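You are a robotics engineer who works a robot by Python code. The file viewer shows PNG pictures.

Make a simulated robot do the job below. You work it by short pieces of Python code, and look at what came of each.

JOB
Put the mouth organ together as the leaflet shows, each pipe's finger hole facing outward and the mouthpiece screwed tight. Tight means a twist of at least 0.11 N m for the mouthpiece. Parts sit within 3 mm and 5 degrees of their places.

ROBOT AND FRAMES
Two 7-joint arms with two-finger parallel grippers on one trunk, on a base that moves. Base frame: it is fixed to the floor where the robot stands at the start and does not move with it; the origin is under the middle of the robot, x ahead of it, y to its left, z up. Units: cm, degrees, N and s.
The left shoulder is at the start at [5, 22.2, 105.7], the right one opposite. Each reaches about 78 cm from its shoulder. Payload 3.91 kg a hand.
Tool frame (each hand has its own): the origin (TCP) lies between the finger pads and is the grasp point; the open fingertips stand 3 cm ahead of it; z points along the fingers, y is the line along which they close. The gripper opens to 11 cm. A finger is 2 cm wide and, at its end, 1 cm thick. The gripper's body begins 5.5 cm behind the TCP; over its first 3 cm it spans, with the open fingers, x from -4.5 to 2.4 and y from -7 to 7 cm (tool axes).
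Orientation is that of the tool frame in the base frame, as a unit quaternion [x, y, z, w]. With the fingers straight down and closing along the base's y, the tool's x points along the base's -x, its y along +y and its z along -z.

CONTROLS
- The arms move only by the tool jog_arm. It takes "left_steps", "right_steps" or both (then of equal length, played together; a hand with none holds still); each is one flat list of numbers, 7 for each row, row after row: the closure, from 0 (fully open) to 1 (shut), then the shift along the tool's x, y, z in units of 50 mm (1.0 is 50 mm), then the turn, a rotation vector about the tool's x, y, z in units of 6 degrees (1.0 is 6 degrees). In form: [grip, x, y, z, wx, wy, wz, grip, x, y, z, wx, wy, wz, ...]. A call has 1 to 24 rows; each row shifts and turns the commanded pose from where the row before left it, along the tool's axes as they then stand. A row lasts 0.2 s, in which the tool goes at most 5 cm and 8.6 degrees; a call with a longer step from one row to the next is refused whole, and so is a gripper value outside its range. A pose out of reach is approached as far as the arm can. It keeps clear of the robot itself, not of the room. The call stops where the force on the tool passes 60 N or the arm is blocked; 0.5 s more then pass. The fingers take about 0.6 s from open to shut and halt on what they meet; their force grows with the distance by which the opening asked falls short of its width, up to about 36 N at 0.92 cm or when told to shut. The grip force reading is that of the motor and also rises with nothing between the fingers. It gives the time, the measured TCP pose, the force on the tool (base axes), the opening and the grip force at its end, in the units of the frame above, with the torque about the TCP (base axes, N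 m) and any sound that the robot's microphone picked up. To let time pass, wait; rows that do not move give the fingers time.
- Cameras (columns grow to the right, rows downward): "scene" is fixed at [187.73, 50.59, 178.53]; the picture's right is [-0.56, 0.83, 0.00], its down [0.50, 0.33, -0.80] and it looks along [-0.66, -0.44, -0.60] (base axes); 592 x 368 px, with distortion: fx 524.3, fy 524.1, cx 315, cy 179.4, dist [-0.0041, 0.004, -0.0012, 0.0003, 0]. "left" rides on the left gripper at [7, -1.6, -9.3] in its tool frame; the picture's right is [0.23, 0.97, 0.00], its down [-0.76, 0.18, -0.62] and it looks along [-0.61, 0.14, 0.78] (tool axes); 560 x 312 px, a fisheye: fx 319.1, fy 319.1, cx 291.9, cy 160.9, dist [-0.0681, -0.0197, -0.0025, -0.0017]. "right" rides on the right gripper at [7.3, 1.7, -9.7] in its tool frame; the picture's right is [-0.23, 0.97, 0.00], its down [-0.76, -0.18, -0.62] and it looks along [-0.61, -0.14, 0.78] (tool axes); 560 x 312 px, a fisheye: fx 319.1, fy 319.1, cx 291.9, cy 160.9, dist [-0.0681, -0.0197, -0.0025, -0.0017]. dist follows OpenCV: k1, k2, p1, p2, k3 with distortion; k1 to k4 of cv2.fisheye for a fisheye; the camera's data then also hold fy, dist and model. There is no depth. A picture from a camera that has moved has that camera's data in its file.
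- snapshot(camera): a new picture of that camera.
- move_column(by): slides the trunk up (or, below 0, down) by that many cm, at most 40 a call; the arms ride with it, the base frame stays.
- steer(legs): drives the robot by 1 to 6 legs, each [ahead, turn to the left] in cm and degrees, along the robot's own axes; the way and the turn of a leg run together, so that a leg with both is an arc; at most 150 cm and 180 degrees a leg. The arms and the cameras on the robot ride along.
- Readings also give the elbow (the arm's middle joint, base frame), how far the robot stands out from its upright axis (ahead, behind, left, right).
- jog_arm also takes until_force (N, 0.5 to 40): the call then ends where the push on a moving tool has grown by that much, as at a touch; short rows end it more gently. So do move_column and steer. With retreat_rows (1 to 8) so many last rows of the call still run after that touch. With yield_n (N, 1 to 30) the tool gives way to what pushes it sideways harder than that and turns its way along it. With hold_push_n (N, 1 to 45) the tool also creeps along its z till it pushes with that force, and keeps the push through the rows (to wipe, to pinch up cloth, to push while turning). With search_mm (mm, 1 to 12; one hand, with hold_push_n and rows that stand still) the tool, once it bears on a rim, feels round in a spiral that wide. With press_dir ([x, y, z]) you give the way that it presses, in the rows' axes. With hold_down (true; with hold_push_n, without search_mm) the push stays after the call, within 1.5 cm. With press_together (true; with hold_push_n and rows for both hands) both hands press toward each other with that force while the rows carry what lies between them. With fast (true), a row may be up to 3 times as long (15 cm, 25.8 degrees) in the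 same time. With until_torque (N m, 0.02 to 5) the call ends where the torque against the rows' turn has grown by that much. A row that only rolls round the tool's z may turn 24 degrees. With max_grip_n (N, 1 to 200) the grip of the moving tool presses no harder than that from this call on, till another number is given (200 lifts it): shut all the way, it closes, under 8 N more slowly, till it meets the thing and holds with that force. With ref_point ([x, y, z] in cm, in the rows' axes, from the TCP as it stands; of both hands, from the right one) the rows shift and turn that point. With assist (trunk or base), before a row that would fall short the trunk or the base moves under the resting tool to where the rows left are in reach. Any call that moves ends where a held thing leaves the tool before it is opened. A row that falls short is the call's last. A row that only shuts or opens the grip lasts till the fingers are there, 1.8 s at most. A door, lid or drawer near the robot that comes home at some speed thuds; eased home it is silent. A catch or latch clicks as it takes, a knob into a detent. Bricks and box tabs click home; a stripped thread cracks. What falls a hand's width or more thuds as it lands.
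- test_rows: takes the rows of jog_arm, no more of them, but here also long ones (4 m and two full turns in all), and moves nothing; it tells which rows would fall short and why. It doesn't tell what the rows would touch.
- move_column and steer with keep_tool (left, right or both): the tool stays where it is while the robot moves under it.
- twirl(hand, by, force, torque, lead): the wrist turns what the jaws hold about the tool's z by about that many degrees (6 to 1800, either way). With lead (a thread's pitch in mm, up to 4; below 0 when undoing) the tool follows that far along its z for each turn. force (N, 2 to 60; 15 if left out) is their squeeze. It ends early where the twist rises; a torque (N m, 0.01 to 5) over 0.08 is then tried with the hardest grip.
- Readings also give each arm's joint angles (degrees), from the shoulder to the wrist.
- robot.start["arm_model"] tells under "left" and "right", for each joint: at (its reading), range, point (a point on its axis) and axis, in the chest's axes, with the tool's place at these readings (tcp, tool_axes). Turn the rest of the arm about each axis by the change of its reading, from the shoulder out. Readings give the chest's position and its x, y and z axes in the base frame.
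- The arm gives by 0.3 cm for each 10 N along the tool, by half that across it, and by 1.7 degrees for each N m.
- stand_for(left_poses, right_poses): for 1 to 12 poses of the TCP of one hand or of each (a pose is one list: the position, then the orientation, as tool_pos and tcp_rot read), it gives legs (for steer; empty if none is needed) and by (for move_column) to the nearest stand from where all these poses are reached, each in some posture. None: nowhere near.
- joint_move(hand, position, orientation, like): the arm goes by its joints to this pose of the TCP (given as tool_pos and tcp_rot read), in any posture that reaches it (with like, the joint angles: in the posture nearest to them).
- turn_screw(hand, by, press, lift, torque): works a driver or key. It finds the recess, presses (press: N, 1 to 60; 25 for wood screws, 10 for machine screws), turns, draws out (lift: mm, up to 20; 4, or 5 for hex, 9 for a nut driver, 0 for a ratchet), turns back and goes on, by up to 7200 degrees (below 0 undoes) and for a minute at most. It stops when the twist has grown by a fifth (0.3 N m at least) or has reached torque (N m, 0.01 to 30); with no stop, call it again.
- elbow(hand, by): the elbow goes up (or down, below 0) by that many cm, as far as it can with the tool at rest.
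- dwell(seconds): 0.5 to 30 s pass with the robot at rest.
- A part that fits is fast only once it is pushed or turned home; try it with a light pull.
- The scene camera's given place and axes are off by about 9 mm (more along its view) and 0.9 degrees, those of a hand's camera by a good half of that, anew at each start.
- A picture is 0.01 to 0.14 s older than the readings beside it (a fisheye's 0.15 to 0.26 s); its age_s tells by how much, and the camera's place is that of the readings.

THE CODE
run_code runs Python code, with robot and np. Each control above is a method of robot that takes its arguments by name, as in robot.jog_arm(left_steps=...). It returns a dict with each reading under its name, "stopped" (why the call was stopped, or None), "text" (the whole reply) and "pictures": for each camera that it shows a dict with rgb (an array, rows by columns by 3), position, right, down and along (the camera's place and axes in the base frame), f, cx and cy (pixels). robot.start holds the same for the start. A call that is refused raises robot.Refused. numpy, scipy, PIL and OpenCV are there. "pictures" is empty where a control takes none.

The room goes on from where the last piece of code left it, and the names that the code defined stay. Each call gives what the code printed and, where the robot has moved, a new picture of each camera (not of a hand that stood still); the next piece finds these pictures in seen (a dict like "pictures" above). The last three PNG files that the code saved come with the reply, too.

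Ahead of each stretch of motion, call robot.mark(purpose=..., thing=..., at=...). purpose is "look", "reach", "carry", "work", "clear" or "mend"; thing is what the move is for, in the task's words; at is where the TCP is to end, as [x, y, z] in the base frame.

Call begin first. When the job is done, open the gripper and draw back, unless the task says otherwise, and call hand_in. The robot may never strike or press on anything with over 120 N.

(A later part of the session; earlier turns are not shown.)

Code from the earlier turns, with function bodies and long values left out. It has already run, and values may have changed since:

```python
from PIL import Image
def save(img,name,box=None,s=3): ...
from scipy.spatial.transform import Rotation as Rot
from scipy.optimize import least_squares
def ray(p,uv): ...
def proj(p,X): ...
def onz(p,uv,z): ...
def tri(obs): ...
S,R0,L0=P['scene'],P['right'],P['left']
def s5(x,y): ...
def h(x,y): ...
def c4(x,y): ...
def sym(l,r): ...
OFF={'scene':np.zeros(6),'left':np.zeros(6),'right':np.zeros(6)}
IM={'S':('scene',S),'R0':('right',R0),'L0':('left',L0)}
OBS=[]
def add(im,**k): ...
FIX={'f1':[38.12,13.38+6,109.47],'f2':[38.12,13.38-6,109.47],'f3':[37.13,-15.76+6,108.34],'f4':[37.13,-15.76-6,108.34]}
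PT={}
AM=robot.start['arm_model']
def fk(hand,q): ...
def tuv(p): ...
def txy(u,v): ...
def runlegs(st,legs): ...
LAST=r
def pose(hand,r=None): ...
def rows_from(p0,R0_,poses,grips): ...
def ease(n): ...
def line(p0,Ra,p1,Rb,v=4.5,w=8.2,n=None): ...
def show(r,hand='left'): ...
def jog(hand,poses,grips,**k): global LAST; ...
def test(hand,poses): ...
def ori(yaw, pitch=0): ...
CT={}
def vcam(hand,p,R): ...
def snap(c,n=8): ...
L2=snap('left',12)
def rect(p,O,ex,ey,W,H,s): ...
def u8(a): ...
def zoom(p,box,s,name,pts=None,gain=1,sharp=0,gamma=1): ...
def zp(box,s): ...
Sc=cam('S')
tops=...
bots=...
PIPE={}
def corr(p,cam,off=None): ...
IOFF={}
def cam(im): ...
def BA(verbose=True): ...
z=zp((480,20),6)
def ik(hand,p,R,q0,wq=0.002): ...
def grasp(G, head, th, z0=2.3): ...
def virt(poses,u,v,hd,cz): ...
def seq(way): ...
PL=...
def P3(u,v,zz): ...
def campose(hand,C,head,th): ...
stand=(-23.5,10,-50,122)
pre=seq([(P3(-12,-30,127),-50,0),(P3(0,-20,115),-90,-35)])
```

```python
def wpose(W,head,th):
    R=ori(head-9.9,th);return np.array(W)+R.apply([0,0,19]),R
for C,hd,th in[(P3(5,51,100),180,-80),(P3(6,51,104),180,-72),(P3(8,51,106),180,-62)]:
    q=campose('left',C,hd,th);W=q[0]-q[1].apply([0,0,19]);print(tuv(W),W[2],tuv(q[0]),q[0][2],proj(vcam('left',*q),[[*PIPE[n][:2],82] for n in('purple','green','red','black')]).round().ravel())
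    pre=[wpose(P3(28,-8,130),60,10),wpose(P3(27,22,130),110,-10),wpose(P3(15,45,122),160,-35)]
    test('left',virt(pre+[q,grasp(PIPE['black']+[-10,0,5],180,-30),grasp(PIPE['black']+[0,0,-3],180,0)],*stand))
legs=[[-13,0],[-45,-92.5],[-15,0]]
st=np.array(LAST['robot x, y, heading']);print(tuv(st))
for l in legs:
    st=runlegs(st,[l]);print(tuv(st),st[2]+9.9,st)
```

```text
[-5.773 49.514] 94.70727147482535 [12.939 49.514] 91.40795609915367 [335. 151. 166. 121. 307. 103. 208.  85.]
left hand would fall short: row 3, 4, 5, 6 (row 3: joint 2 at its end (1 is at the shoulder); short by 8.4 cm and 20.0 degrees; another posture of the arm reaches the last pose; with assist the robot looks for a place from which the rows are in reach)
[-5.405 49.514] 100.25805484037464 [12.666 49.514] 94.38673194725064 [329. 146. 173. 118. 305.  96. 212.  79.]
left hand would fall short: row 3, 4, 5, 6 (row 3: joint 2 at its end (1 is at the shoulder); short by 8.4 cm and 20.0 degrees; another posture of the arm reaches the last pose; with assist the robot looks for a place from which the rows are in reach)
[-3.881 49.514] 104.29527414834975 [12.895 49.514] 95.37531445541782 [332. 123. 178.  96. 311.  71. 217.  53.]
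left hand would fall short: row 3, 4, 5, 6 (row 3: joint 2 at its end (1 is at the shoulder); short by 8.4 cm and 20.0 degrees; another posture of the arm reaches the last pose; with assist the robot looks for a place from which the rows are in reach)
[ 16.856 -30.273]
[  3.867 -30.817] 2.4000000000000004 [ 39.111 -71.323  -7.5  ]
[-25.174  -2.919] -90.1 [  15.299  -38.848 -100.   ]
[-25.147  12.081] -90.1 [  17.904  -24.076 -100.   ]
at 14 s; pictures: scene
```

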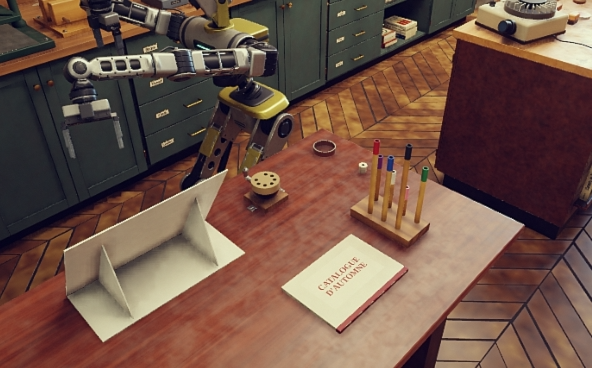

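```python
legs=[[-15,0],[-45,-92.4],[-6,0],[-21,60]]
st=np.array(LAST['robot x, y, heading'])
def ride(hand,legs):
    s0=np.array(LAST['robot x, y, heading']);s1=runlegs(s0,legs);p,_=pose(hand)
    return [float(x) for x in np.r_[s1[:2],0]+Rot.from_euler('z',s1[2]-s0[2],degrees=True).apply(p-np.r_[s0[:2],0])]
for l in legs:
    st=runlegs(st,[l]);print(tuv(st),st[2]+9.9,st)
e=ride('left',legs);e[2]+=16.5
robot.mark(purpose='reach',thing='pipes in the rack',at=e)
r=robot.move_column(by=16.5);LAST=r;print(r['stopped'],r['stands out'],r['chest position'])
IM['L3']=('left',snap('left',8))
if not r['stopped']:
    r=robot.steer(legs=legs);LAST=r;print(r['text']);print(tuv(r['robot x, y, heading']),r['robot x, y, heading'][2]+9.9)
```

```text
[  1.869 -30.901] 2.4000000000000004 [ 37.128 -71.062  -7.5  ]
[-27.203  -3.022] -90.0 [ 13.282 -38.6   -99.9  ]
[-27.203   2.978] -90.0 [ 14.314 -32.689 -99.9  ]
[-37.23   20.345] -30.000000000000007 [  7.422 -13.857 -39.9  ]
None [73.1, 29.3, 29.3, 46.1] [52.03, -73.1, 122.5]
time: 24.7
left_tool_pos: [70.61, -39.14, 118.84]
left_tcp_rot: [-0.201, 0.931, 0.068, 0.295]
left_ft_force: [0.2, 0.1, 0.4]
left_ft_torque: [-0.02, 0.03, -0.02]
left_grip_width: 10.98
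left_grip_force: 0.1
left_joint angles: [103.2, -10.1, -144.8, 3.2, -66.4, 90.3, -108.3]
left_elbow: [41.88, -22.56, 127.63]
right_tool_pos: [25.14, -49.57, 127.72]
right_tcp_rot: [0.329, 0.944, 0.0, 0.0]
right_ft_force: [-0.3, 0.9, 0.5]
right_ft_torque: [0.04, -0.03, 0.02]
right_grip_width: 11.01
right_grip_force: 0.0
right_joint angles: [116.0, 38.8, -75.6, 100.0, -62.3, 115.0, -109.8]
right_elbow: [2.21, -61.6, 133.68]
trunk travel left (down, up): [-46.7, 1.5]
robot x, y, heading: [5.91, -14.44, -38.4]
stands out: [73.1, 29.3, 29.3, 46.0]
chest position: [5.85, -14.21, 122.56]
chest axes: [[0.7831, -0.6219, 0.0001], [0.6219, 0.7831, -0.0001], [0.0, 0.0002, 1.0]]
cut short: leg 2
[-38.62   19.511] -28.5
at 25 s; pictures: scene, right, left
```

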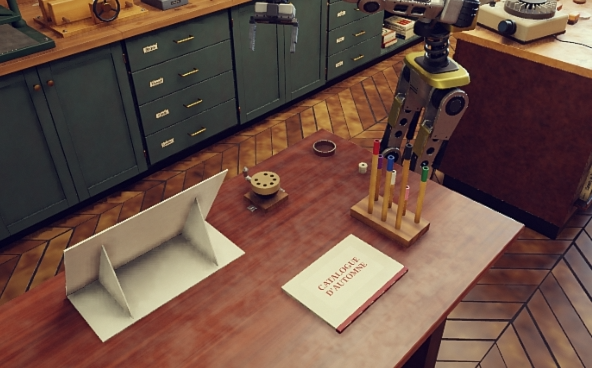

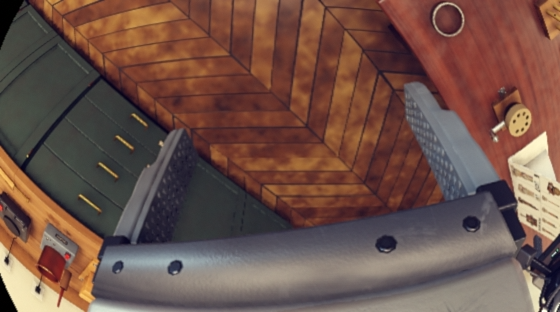

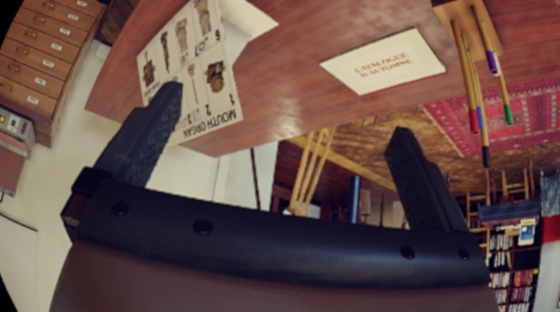

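```python
IM['L4']=('left',snap('left',8));IM['R4']=('right',snap('right',8))
def blob(p,uv,rad=3,dark=True,it=4):
    f=p.get('f32',p['rgb'].astype(np.float32)).mean(2);uv=np.array(uv,float)
    ys,xs=np.mgrid[:f.shape[0],:f.shape[1]]
    for i in range(it):
        d=np.hypot(xs-uv[0],ys-uv[1]);m=d<=rad;v=f[m] if dark else -f[m]
        bg=np.percentile(v,85);w=np.clip(bg-v-.25*(bg-v.min()),0,None);uv=np.array([(w*xs[m]).sum(),(w*ys[m]).sum()])/w.sum()
    return uv
NM=['black','red','blue','green','purple','white','pink']
for n in NM: add('R4',**{'h_'+n:blob(IM['R4'][1],proj(cam('R4'),PT['h_'+n]),2.5)})
zoom(IM['R4'][1],(420,0,560,150),7,'a.png',pts=np.r_[[o[2] for o in OBS if o[0]=='R4'],proj(cam('R4'),[PT['ring'],PT['neck']])])
Sc=cam('S')
for n in tops:
    b=onz(Sc,bots[n],76.8);s=least_squares(lambda t:proj(Sc,[b[0],b[1],t[0]])-tops[n],[95]);PIPE[n]=np.array([b[0],b[1],s.x[0]]);print(n,PIPE[n],tuv(b))
zoom(IM['L4'][1],(420,0,560,180),6,'b.png',pts=proj(cam('L4'),[PIPE[n] for n in NM]),gamma=.7)
q=campose('left',P3(3,51.2,93),-8,36);print(q[0],tuv(q[0]),proj(vcam('left',*q),[[*PIPE[n][:2],zz] for n in('purple','green','red','black') for zz in(77,82)]).round().ravel())
p,R=pose('left');path=line(p,R,*q);print(len(path));test('left',path+[grasp(P3(14,54,111),40,10),grasp(PIPE['black']+[0,0,3],100,0),grasp(PIPE['black']-[0,0,3],100,0)])
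```

```text
red [ 77.452   0.199 102.155] [29.34  46.232]
purple [71.096 -1.305 93.028] [23.337 43.658]
blue [78.38   5.166 99.275] [29.401 51.284]
white [71.904  3.672 89.997] [23.278 48.699]
black [ 79.212  10.142 105.296] [29.364 56.329]
pink [72.751  8.663 87.102] [23.254 53.761]
green [73.578 13.56  96.164] [23.227 58.728]
[63.475  7.593 89.631] [14.3   51.112] [215.  39. 200.  87. 389.  61. 390. 113. 249.  76. 239. 121. 348.  90. 345. 135.]
15
every row is in reach
at 25 s; pictures: scene, a.png, b.png
```

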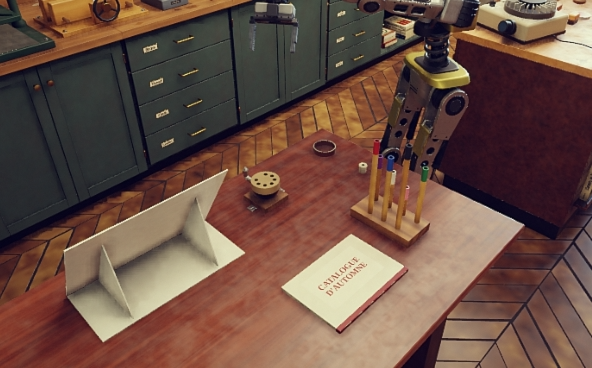

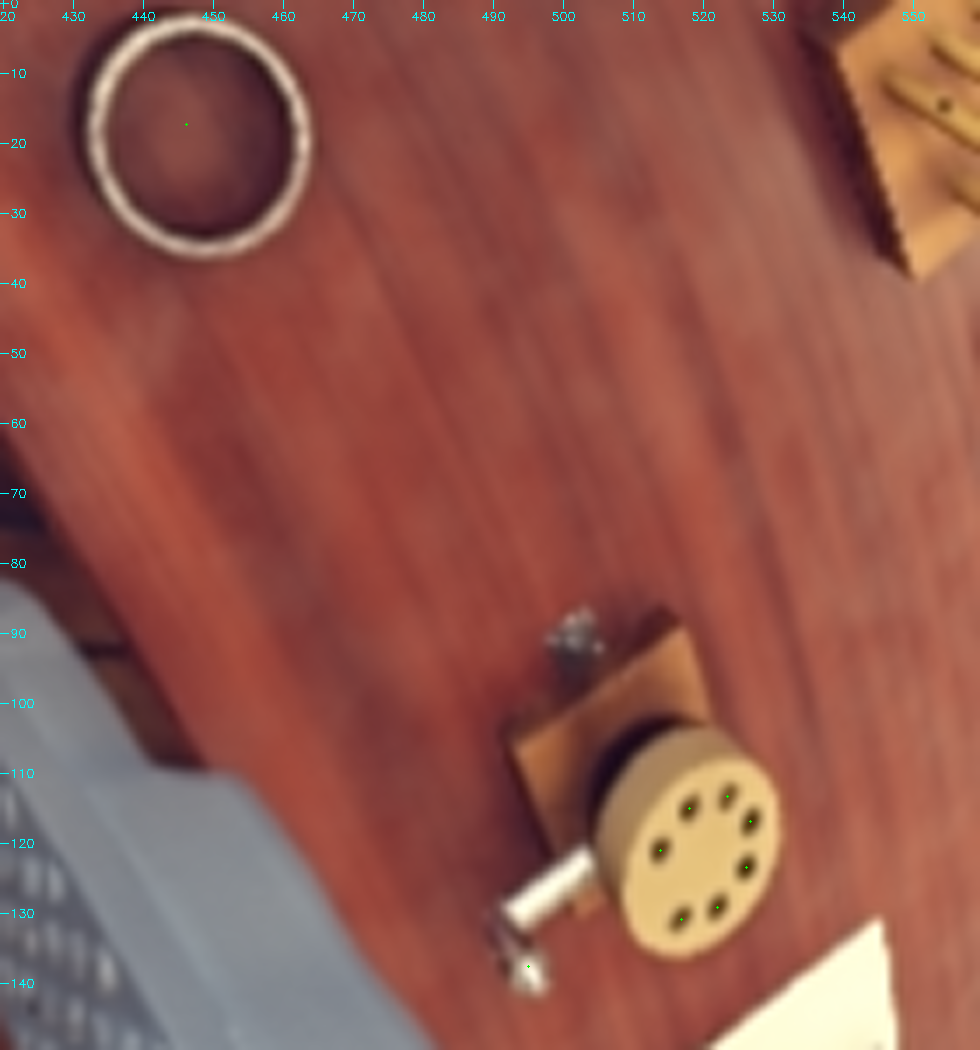

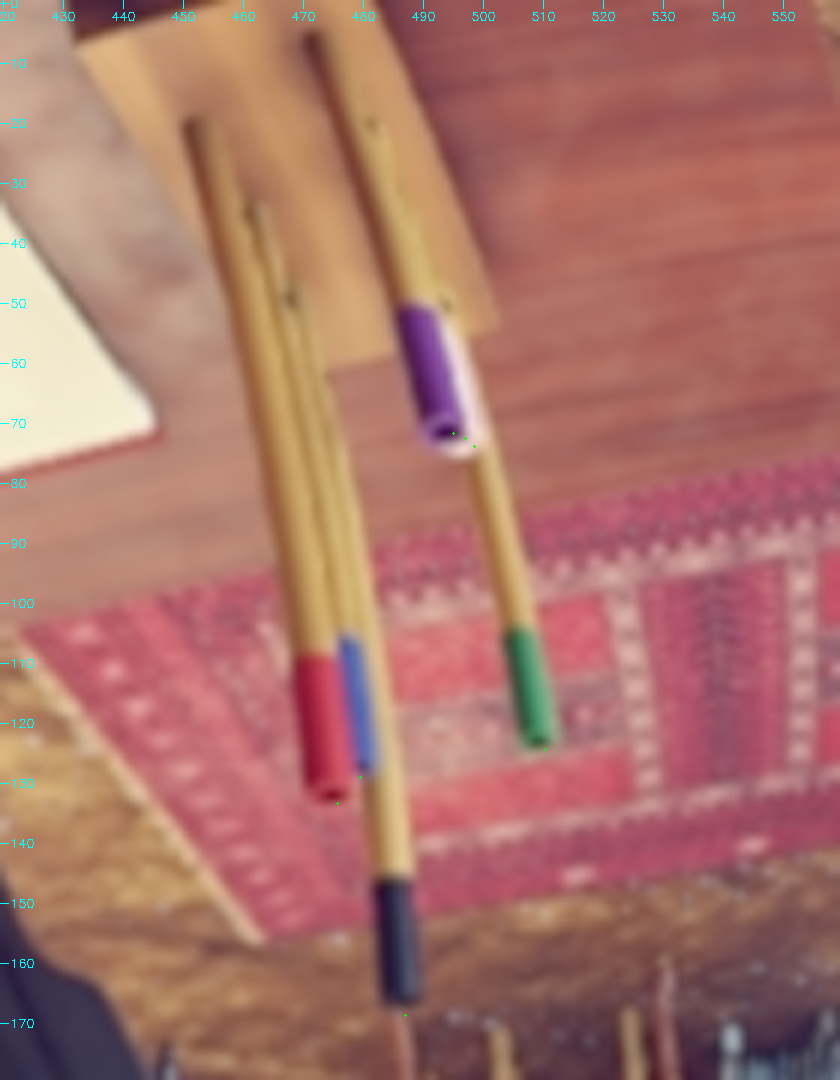

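```python
z=zp((420,0),7);add('R4',ring=z(200,136),neck=z(528,972),rk0=z(840,46),rk1=z(915,283),lf0=(508,161),lf4=z(880,917))
z=zp((420,0),6);add('L4',t_red=z(331,793),t_purple=z(444,431),t_green=z(539,741),rk1=z(75,42),rk3=z(500,325))
from scipy.interpolate import CubicSpline,BSpline
def hp(R,near=0):   # heading (table frame), pitch of a tool orientation
    y=R.apply([0,1,0]);hd=np.degrees(np.arctan2(y[1],y[0]))-90;zz=R.apply([0,0,1])
    th=np.degrees(np.arctan2(zz[0]*np.cos(np.radians(hd))+zz[1]*np.sin(np.radians(hd)),-zz[2]));hd+=9.9
    return hd+360*round((near-hd)/360),th
def curve(way,v=4.4,w=8.1,rad=4,slow_end=False,slow_start=False):
    # way: rows [x,y,z,heading,pitch]; polyline with rounded corners, eased timing
    W=np.array(way,float);pts=[W[0]]
    def ln(a,b): return max(np.linalg.norm((b-a)[:3]),np.linalg.norm((b-a)[3:])*v/w,1e-6)
    for i in range(1,len(W)-1):
        rr=rad[i-1] if np.ndim(rad) else rad
        a=W[i]+(W[i-1]-W[i])*min(.5,rr/ln(W[i],W[i-1]));b=W[i]+(W[i+1]-W[i])*min(.5,rr/ln(W[i],W[i+1]))
        pts+=[(1-t)**2*a+2*t*(1-t)*W[i]+t*t*b for t in np.linspace(0,1,12)]
    pts=np.array(pts+[W[-1]]);s=np.r_[0,np.cumsum([ln(a,b) for a,b in zip(pts[:-1],pts[1:])])]
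    n=1
    while np.diff(np.r_[0,ease(n)]).max()*s[-1]>v: n+=1
    Q=np.array([np.interp(ease(n)*s[-1],s,pts[:,k]) for k in range(5)]).T
    return [(q[:3],ori(q[3]-9.9,q[4])) for q in Q]
def here(hand,near=0):
    p,R=pose(hand);return [*p,*hp(R,near)]
q=campose('left',P3(3,51.2,93),-8,39)
path=curve([here('left'),[*P3(13,38,98),2,38],[*q[0],-8,39]],rad=12);print(len(path));test('left',path)
robot.mark(purpose='look',thing='finger holes of the pipes',at=[float(x) for x in q[0]])
r=jog('left',path,0)
IM['L5']=('left',snap('left',16));zoom(IM['L5'][1],(150,0,430,220),5,'a.png')
```

```text
15
every row is in reach
t 28.4 stop None | tool_pos=[63.77, 7.66, 90.22] tcp_rot=[0.149, 0.931, -0.052, 0.328] ft_force=[0.1, -0.1, -0.2] ft_torque=[0.01, -0.01, 0.01] grip_width=10.98 grip_force=0.2 joint angles=[86.9, 108.3, -124.9, 113.2, -149.4, 27.1, -115.7] elbow=[35.42, 27.76, 121.56]
   > left joints allow a turn about the tool's z of: [80.0, -340.0]
at 28 s; pictures: scene, left, a.png
```

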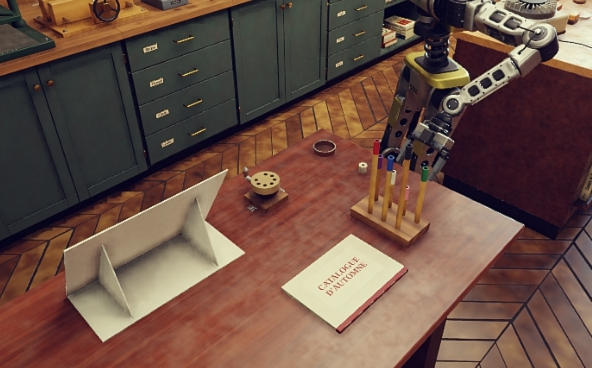

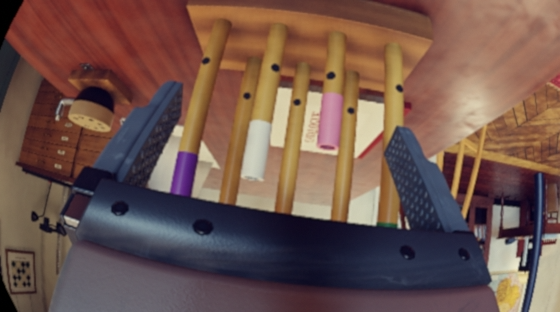

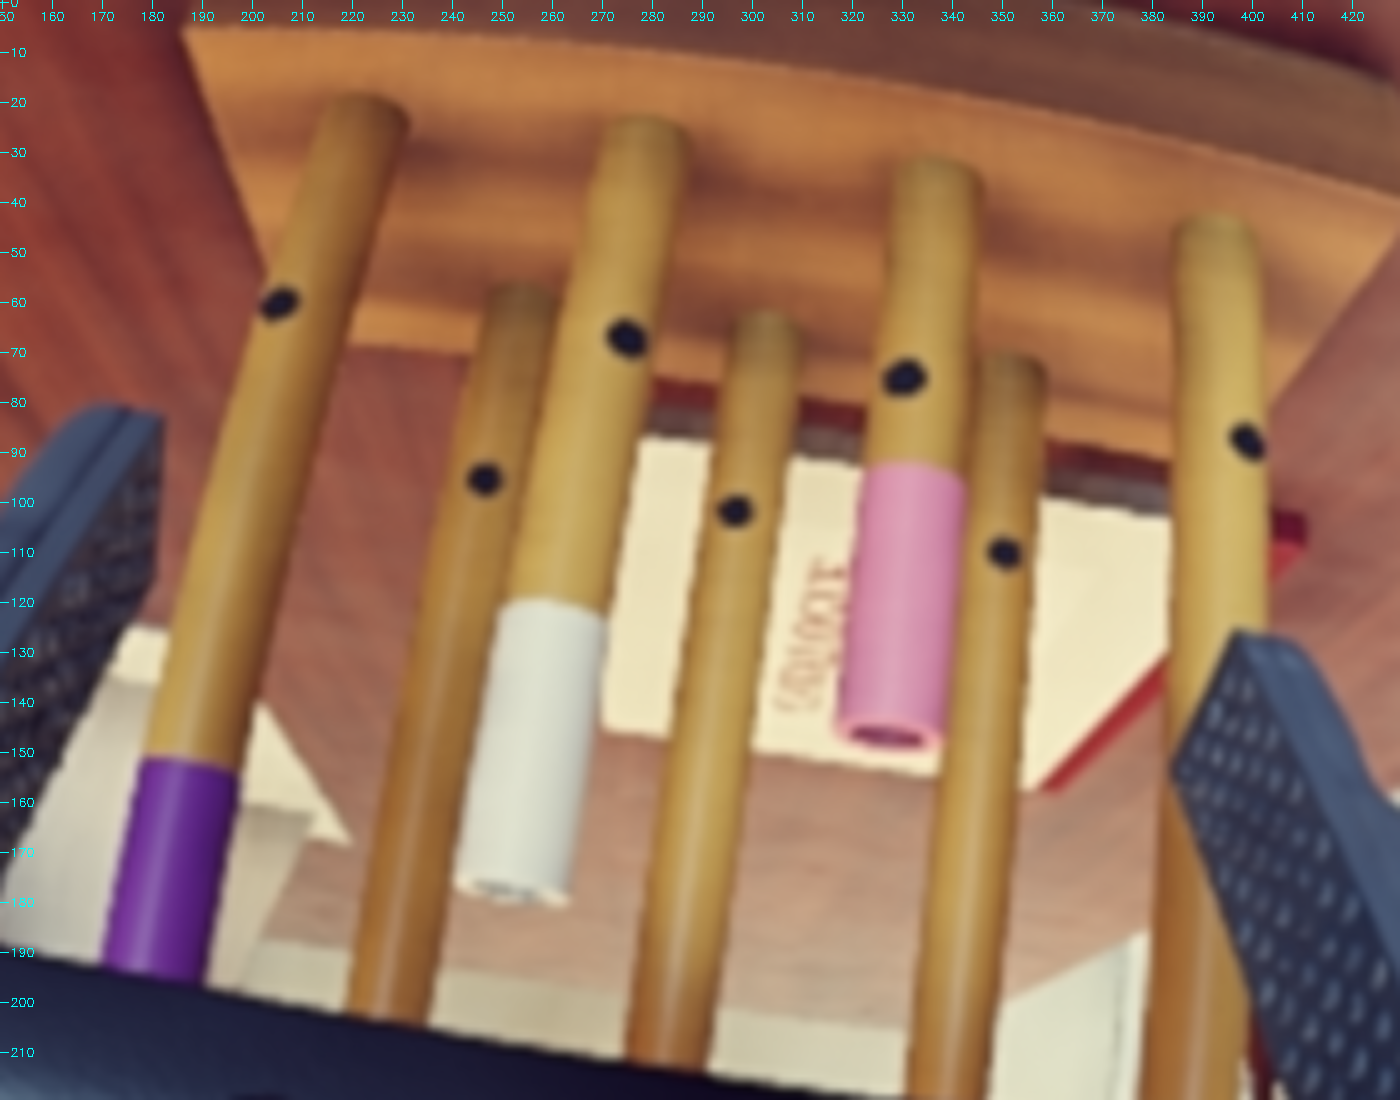

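```python
z=zp((150,0),5);L5=IM['L5'][1]
add('L5',t_pink=z(888,736),t_white=z(512,888),rk0=z(183,31),rk3=(431.5,41))
FH={n:blob(L5,z(*uv),5.5) for n,uv in dict(purple=(279,303),red=(485,479),white=(627,338),blue=(735,511),pink=(904,378),black=(1004,553),green=(1247,441)).items()}
BA(('h_b','t_','neck','ring','mouth','rk'))
Sc=cam('S')
for n in tops:
    b=onz(Sc,bots[n],76.8);s=least_squares(lambda t:proj(Sc,[b[0],b[1],t[0]])-tops[n],[95]);PIPE[n]=np.array([b[0],b[1],s.x[0]]);print(n,PIPE[n],tuv(b))
def strip(c,xy,z0,z1,half=1.5,s=60):
    d=np.array(xy[:2])-c['position'][:2];D=np.linalg.norm(d);d/=D;e=np.array([d[1],-d[0],0])  # e: to the viewer's right
    return rect(c,np.r_[xy[:2],z1]-half*e,e,np.array([0,0,-1.]),2*half,z1-z0,s),e,d,D
c=cam('L5');ims=[]
for n in NM:
    a,e,d,D=strip(c,PIPE[n],76,92);ims.append(a)
Image.fromarray(u8(np.hstack(ims))).save('a.png')
```

```text
rms(sig) 0.34538880937783994 []
scene [ 0.44  0.    0.07  0.14  0.73 -0.13  0.26 -0.81  0.14] [0.45 0.44 0.83 0.24 0.25 0.16 0.58 1.92 1.85]
left [-0.13  0.23 -1.76  0.08  0.21  0.22  0.01 -0.61  0.8 ] [0.17 0.18 0.24 0.23 0.24 0.12 0.35 1.08 1.15]
right [ 0.09  0.33 -0.22 -0.21 -0.04 -0.22 -0.51  1.31 -0.35] [0.23 0.27 0.27 0.25 0.25 0.15 0.45 1.41 1.37]
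h_black [ 87.59 -28.93  81.77] [0.15 0.14 0.18]
h_blue [ 85.49 -29.44  81.76] [0.15 0.14 0.18]
mouth [ 57.08 -13.81  76.83] [0.15 0.14 0.18]
neck [ 85.62 -40.72  81.17] [0.18 0.17 0.24]
ring [ 53.34 -31.48  75.64] [0.2  0.18 0.25]
rk0 [68.46 -3.98 77.01] [0.2  0.15 0.22]
rk1 [79.29 -5.77 76.86] [0.18 0.17 0.2 ]
rk2 [82.62 14.82 76.98] [0.27 0.23 0.26]
rk3 [72.03 16.65 76.99] [0.2  0.15 0.19]
t_green [73.74 13.32 96.16] [0.16 0.15 0.16]
t_pink [72.87  8.52 87.1 ] [0.19 0.13 0.15]
t_purple [71.37 -1.44 93.14] [0.15 0.14 0.16]
t_red [ 77.55  -0.07 102.18] [0.15 0.15 0.16]
t_white [72.12  3.6  90.05] [0.19 0.13 0.16]
red [ 77.557  -0.01  102.193] [29.48  46.044]
purple [71.192 -1.509 93.052] [23.467 43.473]
blue [78.513  4.975 99.306] [29.564 51.119]
white [72.03   3.486 90.016] [23.433 48.538]
black [ 79.372   9.967 105.334] [29.552 56.184]
pink [72.905  8.493 87.116] [23.435 53.62 ]
green [73.76  13.405 96.189] [23.433 58.606]
at 28 s; pictures: a.png
```

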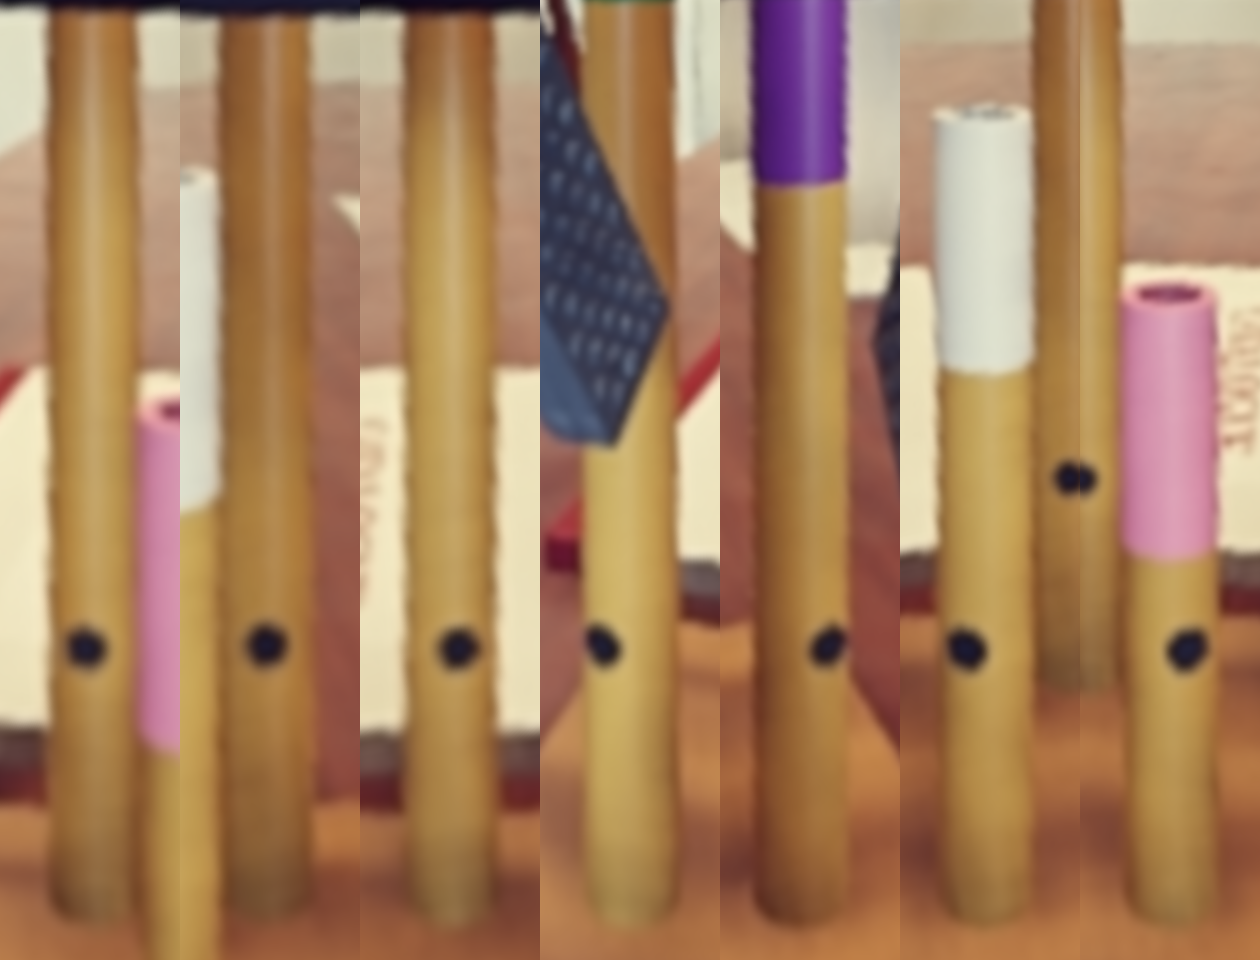

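```python
from scipy.ndimage import gaussian_filter1d as g1
def edges(a,lo,hi):
    g=np.linalg.norm(np.gradient(g1(a,3,axis=0),axis=1),axis=2)
    seg=g[:,lo:hi];i=seg.argmax(1);out=[]
    for k in range(len(g)):
        j=lo+i[k];w=np.clip(g[k,j-6:j+7]-.6*g[k,j],0,None);out.append((w*np.arange(j-6,j+7)).sum()/w.sum())
    return np.array(out),seg.max(1)
AZ={}
ZR=dict(black=(80,91.5),red=(80,91.5),blue=(80,91.5),green=(79,84),purple=(80,88.5),white=(80,85.5),pink=(79,82.4))
for n in NM:
    z0,z1=ZR[n];a,e,d,D=strip(c,PIPE[n],z0,z1);zz=z1-(np.arange(len(a))+.5)/60
    l,wl=edges(a,28,58);r_,wr=edges(a,118,148)
    fl=np.polyfit(zz-81.4,(l+.5)/60-1.5,1,w=np.sqrt(wl));fr=np.polyfit(zz-81.4,(r_+.5)/60-1.5,1,w=np.sqrt(wr))
    mid=(fl[1]+fr[1])/2;rad=(fr[1]-fl[1])/2
    v=ray(c,FH[n]);ctr=PIPE[n][:2]+mid*e[:2];o=c['position'][:2]-ctr;vv=v[:2];res=[]
    for rr in(.75,.78):
        A=vv@vv;B=2*o@vv;C=o@o-rr*rr;t=(-B-np.sqrt(B*B-4*A*C))/2/A;X=c['position']+t*v
        res.append((np.degrees(np.arctan2(*(X[:2]-ctr)[::-1]))+9.9)%360)
    AZ[n]=np.mean(res);print(n,'mid %.3f (med %.3f) rad %.3f slopes %.4f %.4f z %.2f az'%(mid,(np.median(l)+np.median(r_)+1)/120-1.5,rad,fl[0],fr[0],X[2]),np.round(res,1))
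p,R=pose('left');tips=np.array([[1,-5.5,3],[-1,-5.5,3],[1,5.5,3],[-1,5.5,3]])
print(proj(c,p+R.apply(tips)),proj(L5,p+R.apply(tips)))
zoom(L5,(100,60,460,230),4,'a.png',pts=proj(c,p+R.apply(tips)),gamma=.6)
p,R=pose('right');zoom(IM['R4'][1],(100,60,500,230),4,'b.png',pts=proj(cam('R4'),p+R.apply(tips)),gamma=.7);print(proj(cam('R4'),p+R.apply(tips)))
```

```text
black mid 0.092 (med 0.074) rad 0.779 slopes -0.0050 -0.0045 z 81.53 az [176.8 177.3]
red mid -0.093 (med -0.084) rad 0.785 slopes 0.0028 0.0000 z 81.59 az [172.6 172.5]
blue mid 0.013 (med -0.001) rad 0.768 slopes -0.0051 -0.0019 z 81.53 az [190.8 190.4]
green mid 0.035 (med 0.031) rad 0.768 slopes -0.0238 -0.0026 z 81.56 az [156.7 158.8]
purple mid -0.148 (med -0.166) rad 0.801 slopes -0.0006 -0.0052 z 81.57 az [199.3 197.6]
white mid -0.032 (med -0.093) rad 0.733 slopes -0.0403 -0.0125 z 81.57 az [143.9 145.2]
pink mid 0.030 (med 0.041) rad 0.672 slopes 0.0204 0.0301 z 81.59 az [206.9 206.1]
[[187.539  79.137]
 [185.063 113.687]
 [398.5   122.237]
 [384.66  151.673]] [[173.856  73.017]
 [171.955 111.639]
 [409.599 121.775]
 [393.664 154.31 ]]
[[179.933 113.279]
 [194.562 144.48 ]
 [402.36   67.677]
 [404.712 104.398]]
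at 28 s; pictures: a.png, b.png
```

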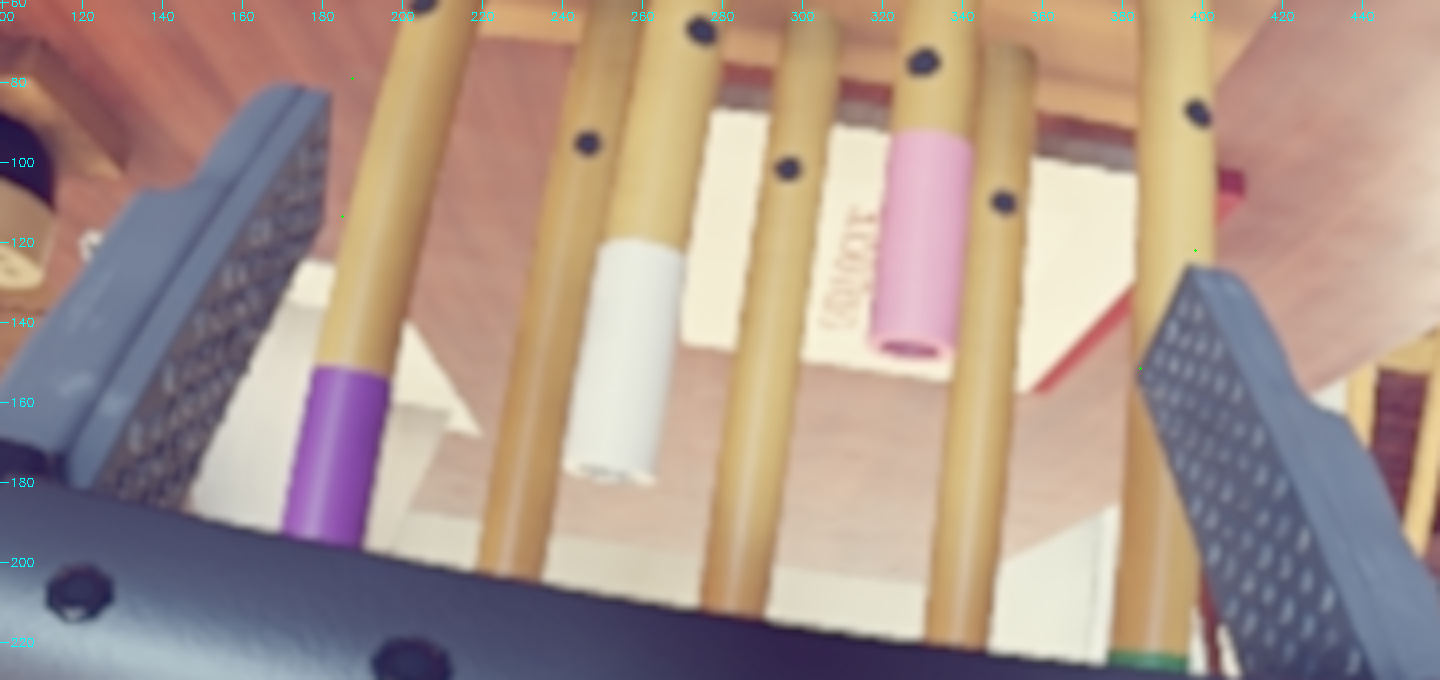

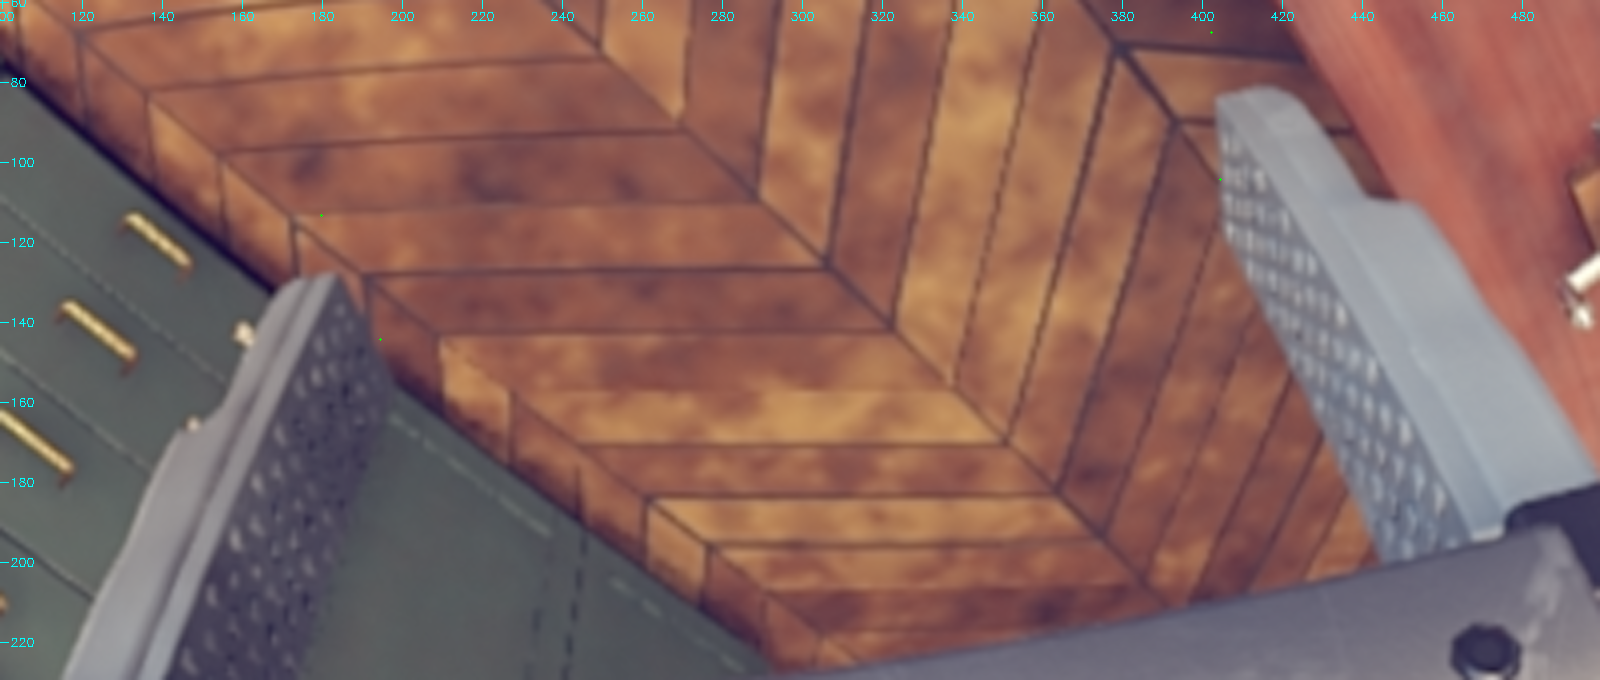

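```python
ST5=LAST
z=zp((100,60),4)
p,R=pose('left')
for i,uv in enumerate([z(329,93),z(326,226),z(1188,264),z(1137,374)]): FIX[f'lt{i}']=p+R.apply(tips[i]);add('L5',**{f'lt{i}':uv})
p,R=pose('right')
for i,uv in enumerate([z(336,271),z(394,384),z(1214,97),z(1223,236)]): FIX[f'rt{i}']=p+R.apply(tips[i]);add('R4',**{f'rt{i}':uv})
import inspect
PRI={'scene':[.6,.6,1.0,.55,.55,.55,.3,.5,.5],'hand':[.6,.6,1.0,.35,.35,.35,.3,.5,.5]}
def BA(verbose=True):
    names=sorted({o[1] for o in OBS if o[1] not in FIX and sum(p[1]==o[1] for p in OBS)>1})
    for n in names: PT[n]=tri([(cam(o[0]),o[2]) for o in OBS if o[1]==n])[0]
    obs=[o for o in OBS if o[1] in names or o[1] in FIX]
    cs=['scene','left','right'];ims=sorted({o[0] for o in obs});him=[i for i in ims if IM[i][0]!='scene']
    obs=[o for im in ims for o in obs if o[0]==im];N=27+6*len(him)
    def f(x):
        off={c:x[9*i:9*i+9] for i,c in enumerate(cs)}
        pts=dict(FIX);pts.update({n:x[N+3*i:N+3+3*i] for i,n in enumerate(names)})
        r=[]
        for im in ims:
            c=corr(IM[im][1],IM[im][0],off[IM[im][0]])
            if im in him: j=27+6*him.index(im);c=corr(c,None,x[j:j+6])
            oo=[o for o in obs if o[0]==im]
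            sg=np.array([(1.5 if im=='S' else .8) if o[1] in FIX else .3 if o[1][:2] in('h_','t_','g_','mo') else .7 for o in oo])[:,None]
            r.append(((proj(c,[pts[o[1]] for o in oo])-np.array([o[2] for o in oo]))/sg).ravel())
        r+=[off['scene']/PRI['scene'],off['left']/PRI['hand'],off['right']/PRI['hand']]
        r.append(x[27:N]/np.tile([.05]*3+[.08]*3,len(him)))
        return np.concatenate(r)
    x0=np.concatenate([OFF[c] for c in cs]+[np.zeros(6*len(him))]+[PT[n] for n in names])
    s=least_squares(f,x0,loss='soft_l1',f_scale=2,max_nfev=15)
    for i,c in enumerate(cs): OFF[c]=s.x[9*i:9*i+9].copy()
    for i,im in enumerate(him): IOFF[im]=s.x[27+6*i:33+6*i].copy()
    C=np.sqrt(np.diag(np.linalg.inv(s.jac.T@s.jac)))
    for i,n in enumerate(names): PT[n]=s.x[N+3*i:N+3+3*i].copy()
    res=s.fun[:2*len(obs)].reshape(-1,2)
    print('rms(sig)',np.sqrt((res**2).mean()),[(o[0],o[1],r.round(1)) for o,r in zip(obs,res) if np.abs(r).max()>2])
    for i,c in enumerate(cs): print(c,OFF[c].round(2),C[9*i:9*i+6].round(2))
    if verbose:
        for i,n in enumerate(names):
            if verbose is True or n.startswith(verbose): print(n,PT[n].round(2),C[N+3*i:N+3+3*i].round(2))
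z=zp((150,135),10)
for n,uv in dict(purple=(207,413),white=(488,507),pink=(707,576),green=(996,663)).items():
    add('L0',**{'g_'+n:blob(L0,z(*uv),3)});add('L5',**{'g_'+n:FH[n]})
add('R0',g_purple=blob(R0,(411,181.5),3));add('R4',g_purple=blob(IM['R4'][1],(554.5,14.5),2))
BA(('h_','t_','g_','neck','ring','mouth','rk'))
Sc=cam('S');zr=np.mean([PT['rk%d'%i][2] for i in range(4)])
for n in tops:
    b=onz(Sc,bots[n],zr);s=least_squares(lambda t:proj(Sc,[b[0],b[1],t[0]])-tops[n],[95]);PIPE[n]=np.array([b[0],b[1],s.x[0]])
dd=np.array([PT['t_'+n]-PIPE[n] for n in NM if 't_'+n in PT]);print(dd)
for n in NM: PIPE[n]=PIPE[n]+dd.mean(0);print(n,PIPE[n])
c=cam('L5')
for n in NM:
    a,e,d,D=strip(c,PIPE[n],78,92);zz=92-(np.arange(len(a))+.5)/60
    l,wl=edges(a,28,58);r_,wr=edges(a,120,148)
    print(n);print('  L',np.round([np.median(l[i*60:i*60+60]+.5)/60-1.5 for i in range(13,-1,-1)],2));print('  R',np.round([np.median(r_[i*60:i*60+60]+.5)/60-1.5 for i in range(13,-1,-1)],2))
```

```text
rms(sig) 0.4803534671130633 []
scene [ 0.54  0.01  0.39  0.11  0.82 -0.11  0.05 -0.05  0.  ] [0.46 0.47 0.51 0.17 0.17 0.14]
left [ 0.07  0.07 -1.62  0.16  0.25  0.32 -0.04 -0.01  0.18] [0.08 0.08 0.1  0.17 0.15 0.09]
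right [-0.06 -0.42 -0.65 -0.75 -0.15 -0.08 -0.08 -0.13 -0.13] [0.07 0.08 0.09 0.18 0.14 0.11]
g_green [73.45 13.93 81.24] [0.25 0.06 0.14]
g_pink [72.45  8.34 81.28] [0.28 0.05 0.16]
g_purple [70.71 -1.44 81.27] [0.12 0.07 0.08]
g_white [71.76  4.14 81.26] [0.25 0.08 0.16]
h_black [ 87.64 -28.77  81.67] [0.12 0.11 0.11]
h_blue [ 85.54 -29.27  81.66] [0.12 0.11 0.11]
h_green [ 89.91 -32.03  81.68] [0.11 0.11 0.1 ]
h_pink [ 84.89 -33.19  81.67] [0.12 0.11 0.11]
h_purple [ 84.41 -31.1   81.66] [0.12 0.11 0.11]
h_red [ 89.44 -29.95  81.68] [0.11 0.11 0.1 ]
h_white [ 88.78 -33.82  81.67] [0.12 0.11 0.11]
mouth [ 57.01 -13.71  76.58] [0.1  0.08 0.12]
neck [ 85.64 -40.56  81.09] [0.15 0.15 0.19]
ring [ 53.23 -31.39  75.45] [0.15 0.14 0.2 ]
rk0 [68.5  -3.82 76.81] [0.16 0.11 0.15]
rk1 [79.31 -5.63 76.79] [0.15 0.13 0.14]
rk2 [82.7  14.98 76.93] [0.26 0.2  0.23]
rk3 [72.05 16.75 76.88] [0.17 0.08 0.14]
t_green [73.78 13.46 96.06] [0.14 0.11 0.11]
t_pink [72.83  8.64 86.94] [0.16 0.04 0.06]
t_purple [71.39 -1.29 93.03] [0.12 0.1  0.1 ]
t_red [ 77.56   0.06 102.06] [0.12 0.11 0.1 ]
t_white [72.08  3.75 89.85] [0.15 0.05 0.05]
[[-0.211 -0.158 -0.159]
 [-0.201 -0.154 -0.166]
 [-0.032 -0.021 -0.062]
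 [-0.173  0.036 -0.205]
 [-0.298 -0.079 -0.227]]
black [ 79.396  10.105 105.196]
red [ 77.586   0.146 102.057]
blue [78.539  5.122 99.176]
green [73.797 13.543 96.063]
purple [71.237 -1.345 92.928]
white [72.072  3.642 89.895]
pink [72.945  8.64  86.999]
black
  L [-0.68 -0.72 -0.66 -0.64 -0.66 -0.67 -0.65 -0.68 -0.7  -0.68 -0.7  -0.69 -0.67 -0.66]
  R [0.66 0.89 0.92 0.89 0.89 0.9  0.91 0.88 0.9  0.9  0.89 0.89 0.86 0.84]
red
  L [-0.87 -0.88 -0.89 -0.89 -0.89 -0.88 -0.82 -0.82 -0.81 -0.82 -0.83 -0.84 -0.84 -0.82]
  R [0.74 0.77 0.72 0.72 0.72 0.67 0.73 0.72 0.74 0.72 0.73 0.72 0.72 0.72]
blue
  L [-0.74 -0.69 -0.73 -0.73 -0.73 -0.74 -0.73 -0.75 -0.78 -0.78 -0.77 -0.76 -0.75 -0.74]
  R [0.82 0.79 0.81 0.81 0.8  0.8  0.8  0.79 0.81 0.82 0.83 0.81 0.8  0.78]
green
  L [-0.67 -0.6  -0.72 -0.7  -0.75 -0.71 -0.71 -0.65 -0.84 -0.84 -0.91 -0.69 -0.77 -0.93]
  R [0.88 0.86 0.87 0.86 0.83 0.85 0.84 0.84 0.66 0.83 0.81 0.8  0.81 0.79]
purple
  L [-0.94 -0.93 -0.94 -0.93 -0.93 -0.94 -0.93 -0.94 -0.94 -0.93 -0.93 -0.96 -0.97 -0.96]
  R [0.64 0.66 0.67 0.63 0.64 0.64 0.63 0.63 0.64 0.62 0.64 0.63 0.63 0.64]
white
  L [-0.65 -0.66 -0.66 -0.82 -0.85 -0.86 -0.86 -0.87 -0.92 -0.86 -0.85 -0.84 -0.79 -1.  ]
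  R [0.68 0.64 0.73 0.71 0.7  0.68 0.68 0.68 0.74 0.74 0.74 0.73 0.72 0.73]
pink
  L [-0.55 -0.75 -0.62 -0.66 -0.59 -0.72 -0.73 -0.73 -0.72 -0.73 -0.72 -0.73 -0.74 -0.76]
  R [0.72 0.63 0.76 0.79 0.81 0.85 0.85 0.84 0.82 0.73 0.95 0.67 0.86 0.8 ]
at 28 s; pictures: none, as the robot has not moved
```

```python
MID=dict(black=.115,red=-.05,blue=.035,green=.07,purple=-.145,white=-.065,pink=.06);LAT={}
for n in NM:
    a,e,d,D=strip(c,PIPE[n],81,82)
    v=ray(c,FH[n]);ctr=PIPE[n][:2]+MID[n]*e[:2];o=c['position'][:2]-ctr;vv=v[:2];rr=.785
    A=vv@vv;B=2*o@vv;C=o@o-rr*rr;t=(-B-np.sqrt(B*B-4*A*C))/2/A;X=c['position']+t*v
    AZ[n]=(np.degrees(np.arctan2(*(X[:2]-ctr)[::-1]))+9.9)%360;PIPE[n][:2]=ctr;LAT[n]=proj(c,[*ctr,81.3])
print({n:round(AZ[n],1) for n in NM})
H=np.array([PT['h_'+n] for n in NM]);PH=dict(black=90,red=45,blue=135,green=0,purple=180,white=-45,pink=225)
def fitchest():
    H=np.array([PT['h_'+n] for n in NM]);ph=np.array([PH[n] for n in NM])
    s=least_squares(lambda x:(np.c_[x[0]+x[2]*np.cos(np.radians(ph+x[3]-9.9)),x[1]+x[2]*np.sin(np.radians(ph+x[3]-9.9))]-H[:,:2]).ravel(),[87,-31,2.8,0]);print('chest',s.x,H[:,2].mean(),np.abs(s.fun).max());return s.x
CH=fitchest()
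def G(w): return 1-w/11
tg=PIPE['black']+[0,0,5]
path=curve([here('left'),[*P3(14,52,111),45,8],[*tg,110,0]],rad=9);print(len(path));test('left',path)
for p_,R_ in path: print(tuv(p_).round(1),p_[2].round(1),end=' | ')
robot.mark(purpose='reach',thing='black pipe',at=[float(x) for x in PIPE['black']-[0,0,1]])
r=jog('left',path,np.minimum(G(4),np.arange(1,len(path)+1)*.16))
IM['L6']=('left',snap('left',8));zoom(IM['L6'][1],(180,0,420,220),5,'a.png',pts=proj(cam('L6'),[PIPE[n] for n in NM]),gamma=.7)
```

```text
{'black': np.float64(178.1), 'red': np.float64(170.5), 'blue': np.float64(190.3), 'green': np.float64(159.5), 'purple': np.float64(197.9), 'white': np.float64(149.4), 'pink': np.float64(205.4)}
chest [ 87.163 -31.556   2.797   0.303] 81.67001396536261 0.027641453734574384
18
every row is in reach
[14.6 51.3] 91.1 | [14.5 51.3] 93.1 | [14.4 51.4] 95.8 | [14.4 51.5] 98.4 | [14.3 51.6] 101.0 | [14.2 51.7] 103.7 | [14.2 51.8] 106.3 | [14.5 52. ] 108.4 | [15.3 52.3] 109.9 | [16.5 52.7] 110.6 | [18.2 53.1] 110.8 | [20.1 53.6] 110.7 | [22.  54.2] 110.6 | [23.8 54.7] 110.5 | [25.7 55.2] 110.4 | [27.5 55.7] 110.3 | [28.9 56. ] 110.2 | [29.6 56.2] 110.2 | t 32.5 stop None | tool_pos=[79.16, 9.98, 110.24] tcp_rot=[0.769, -0.64, 0.0, 0.002] ft_force=[-0.4, 0.3, 0.0] ft_torque=[0.03, 0.03, 0.01] grip_width=4.0 grip_force=0.0 joint angles=[97.8, 65.8, -85.2, 35.9, -97.5, 99.6, -71.5] elbow=[50.78, 11.97, 124.83]
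   > left joints allow a turn about the tool's z of: [100.0, -240.0]
at 32 s; pictures: scene, left, a.png
```

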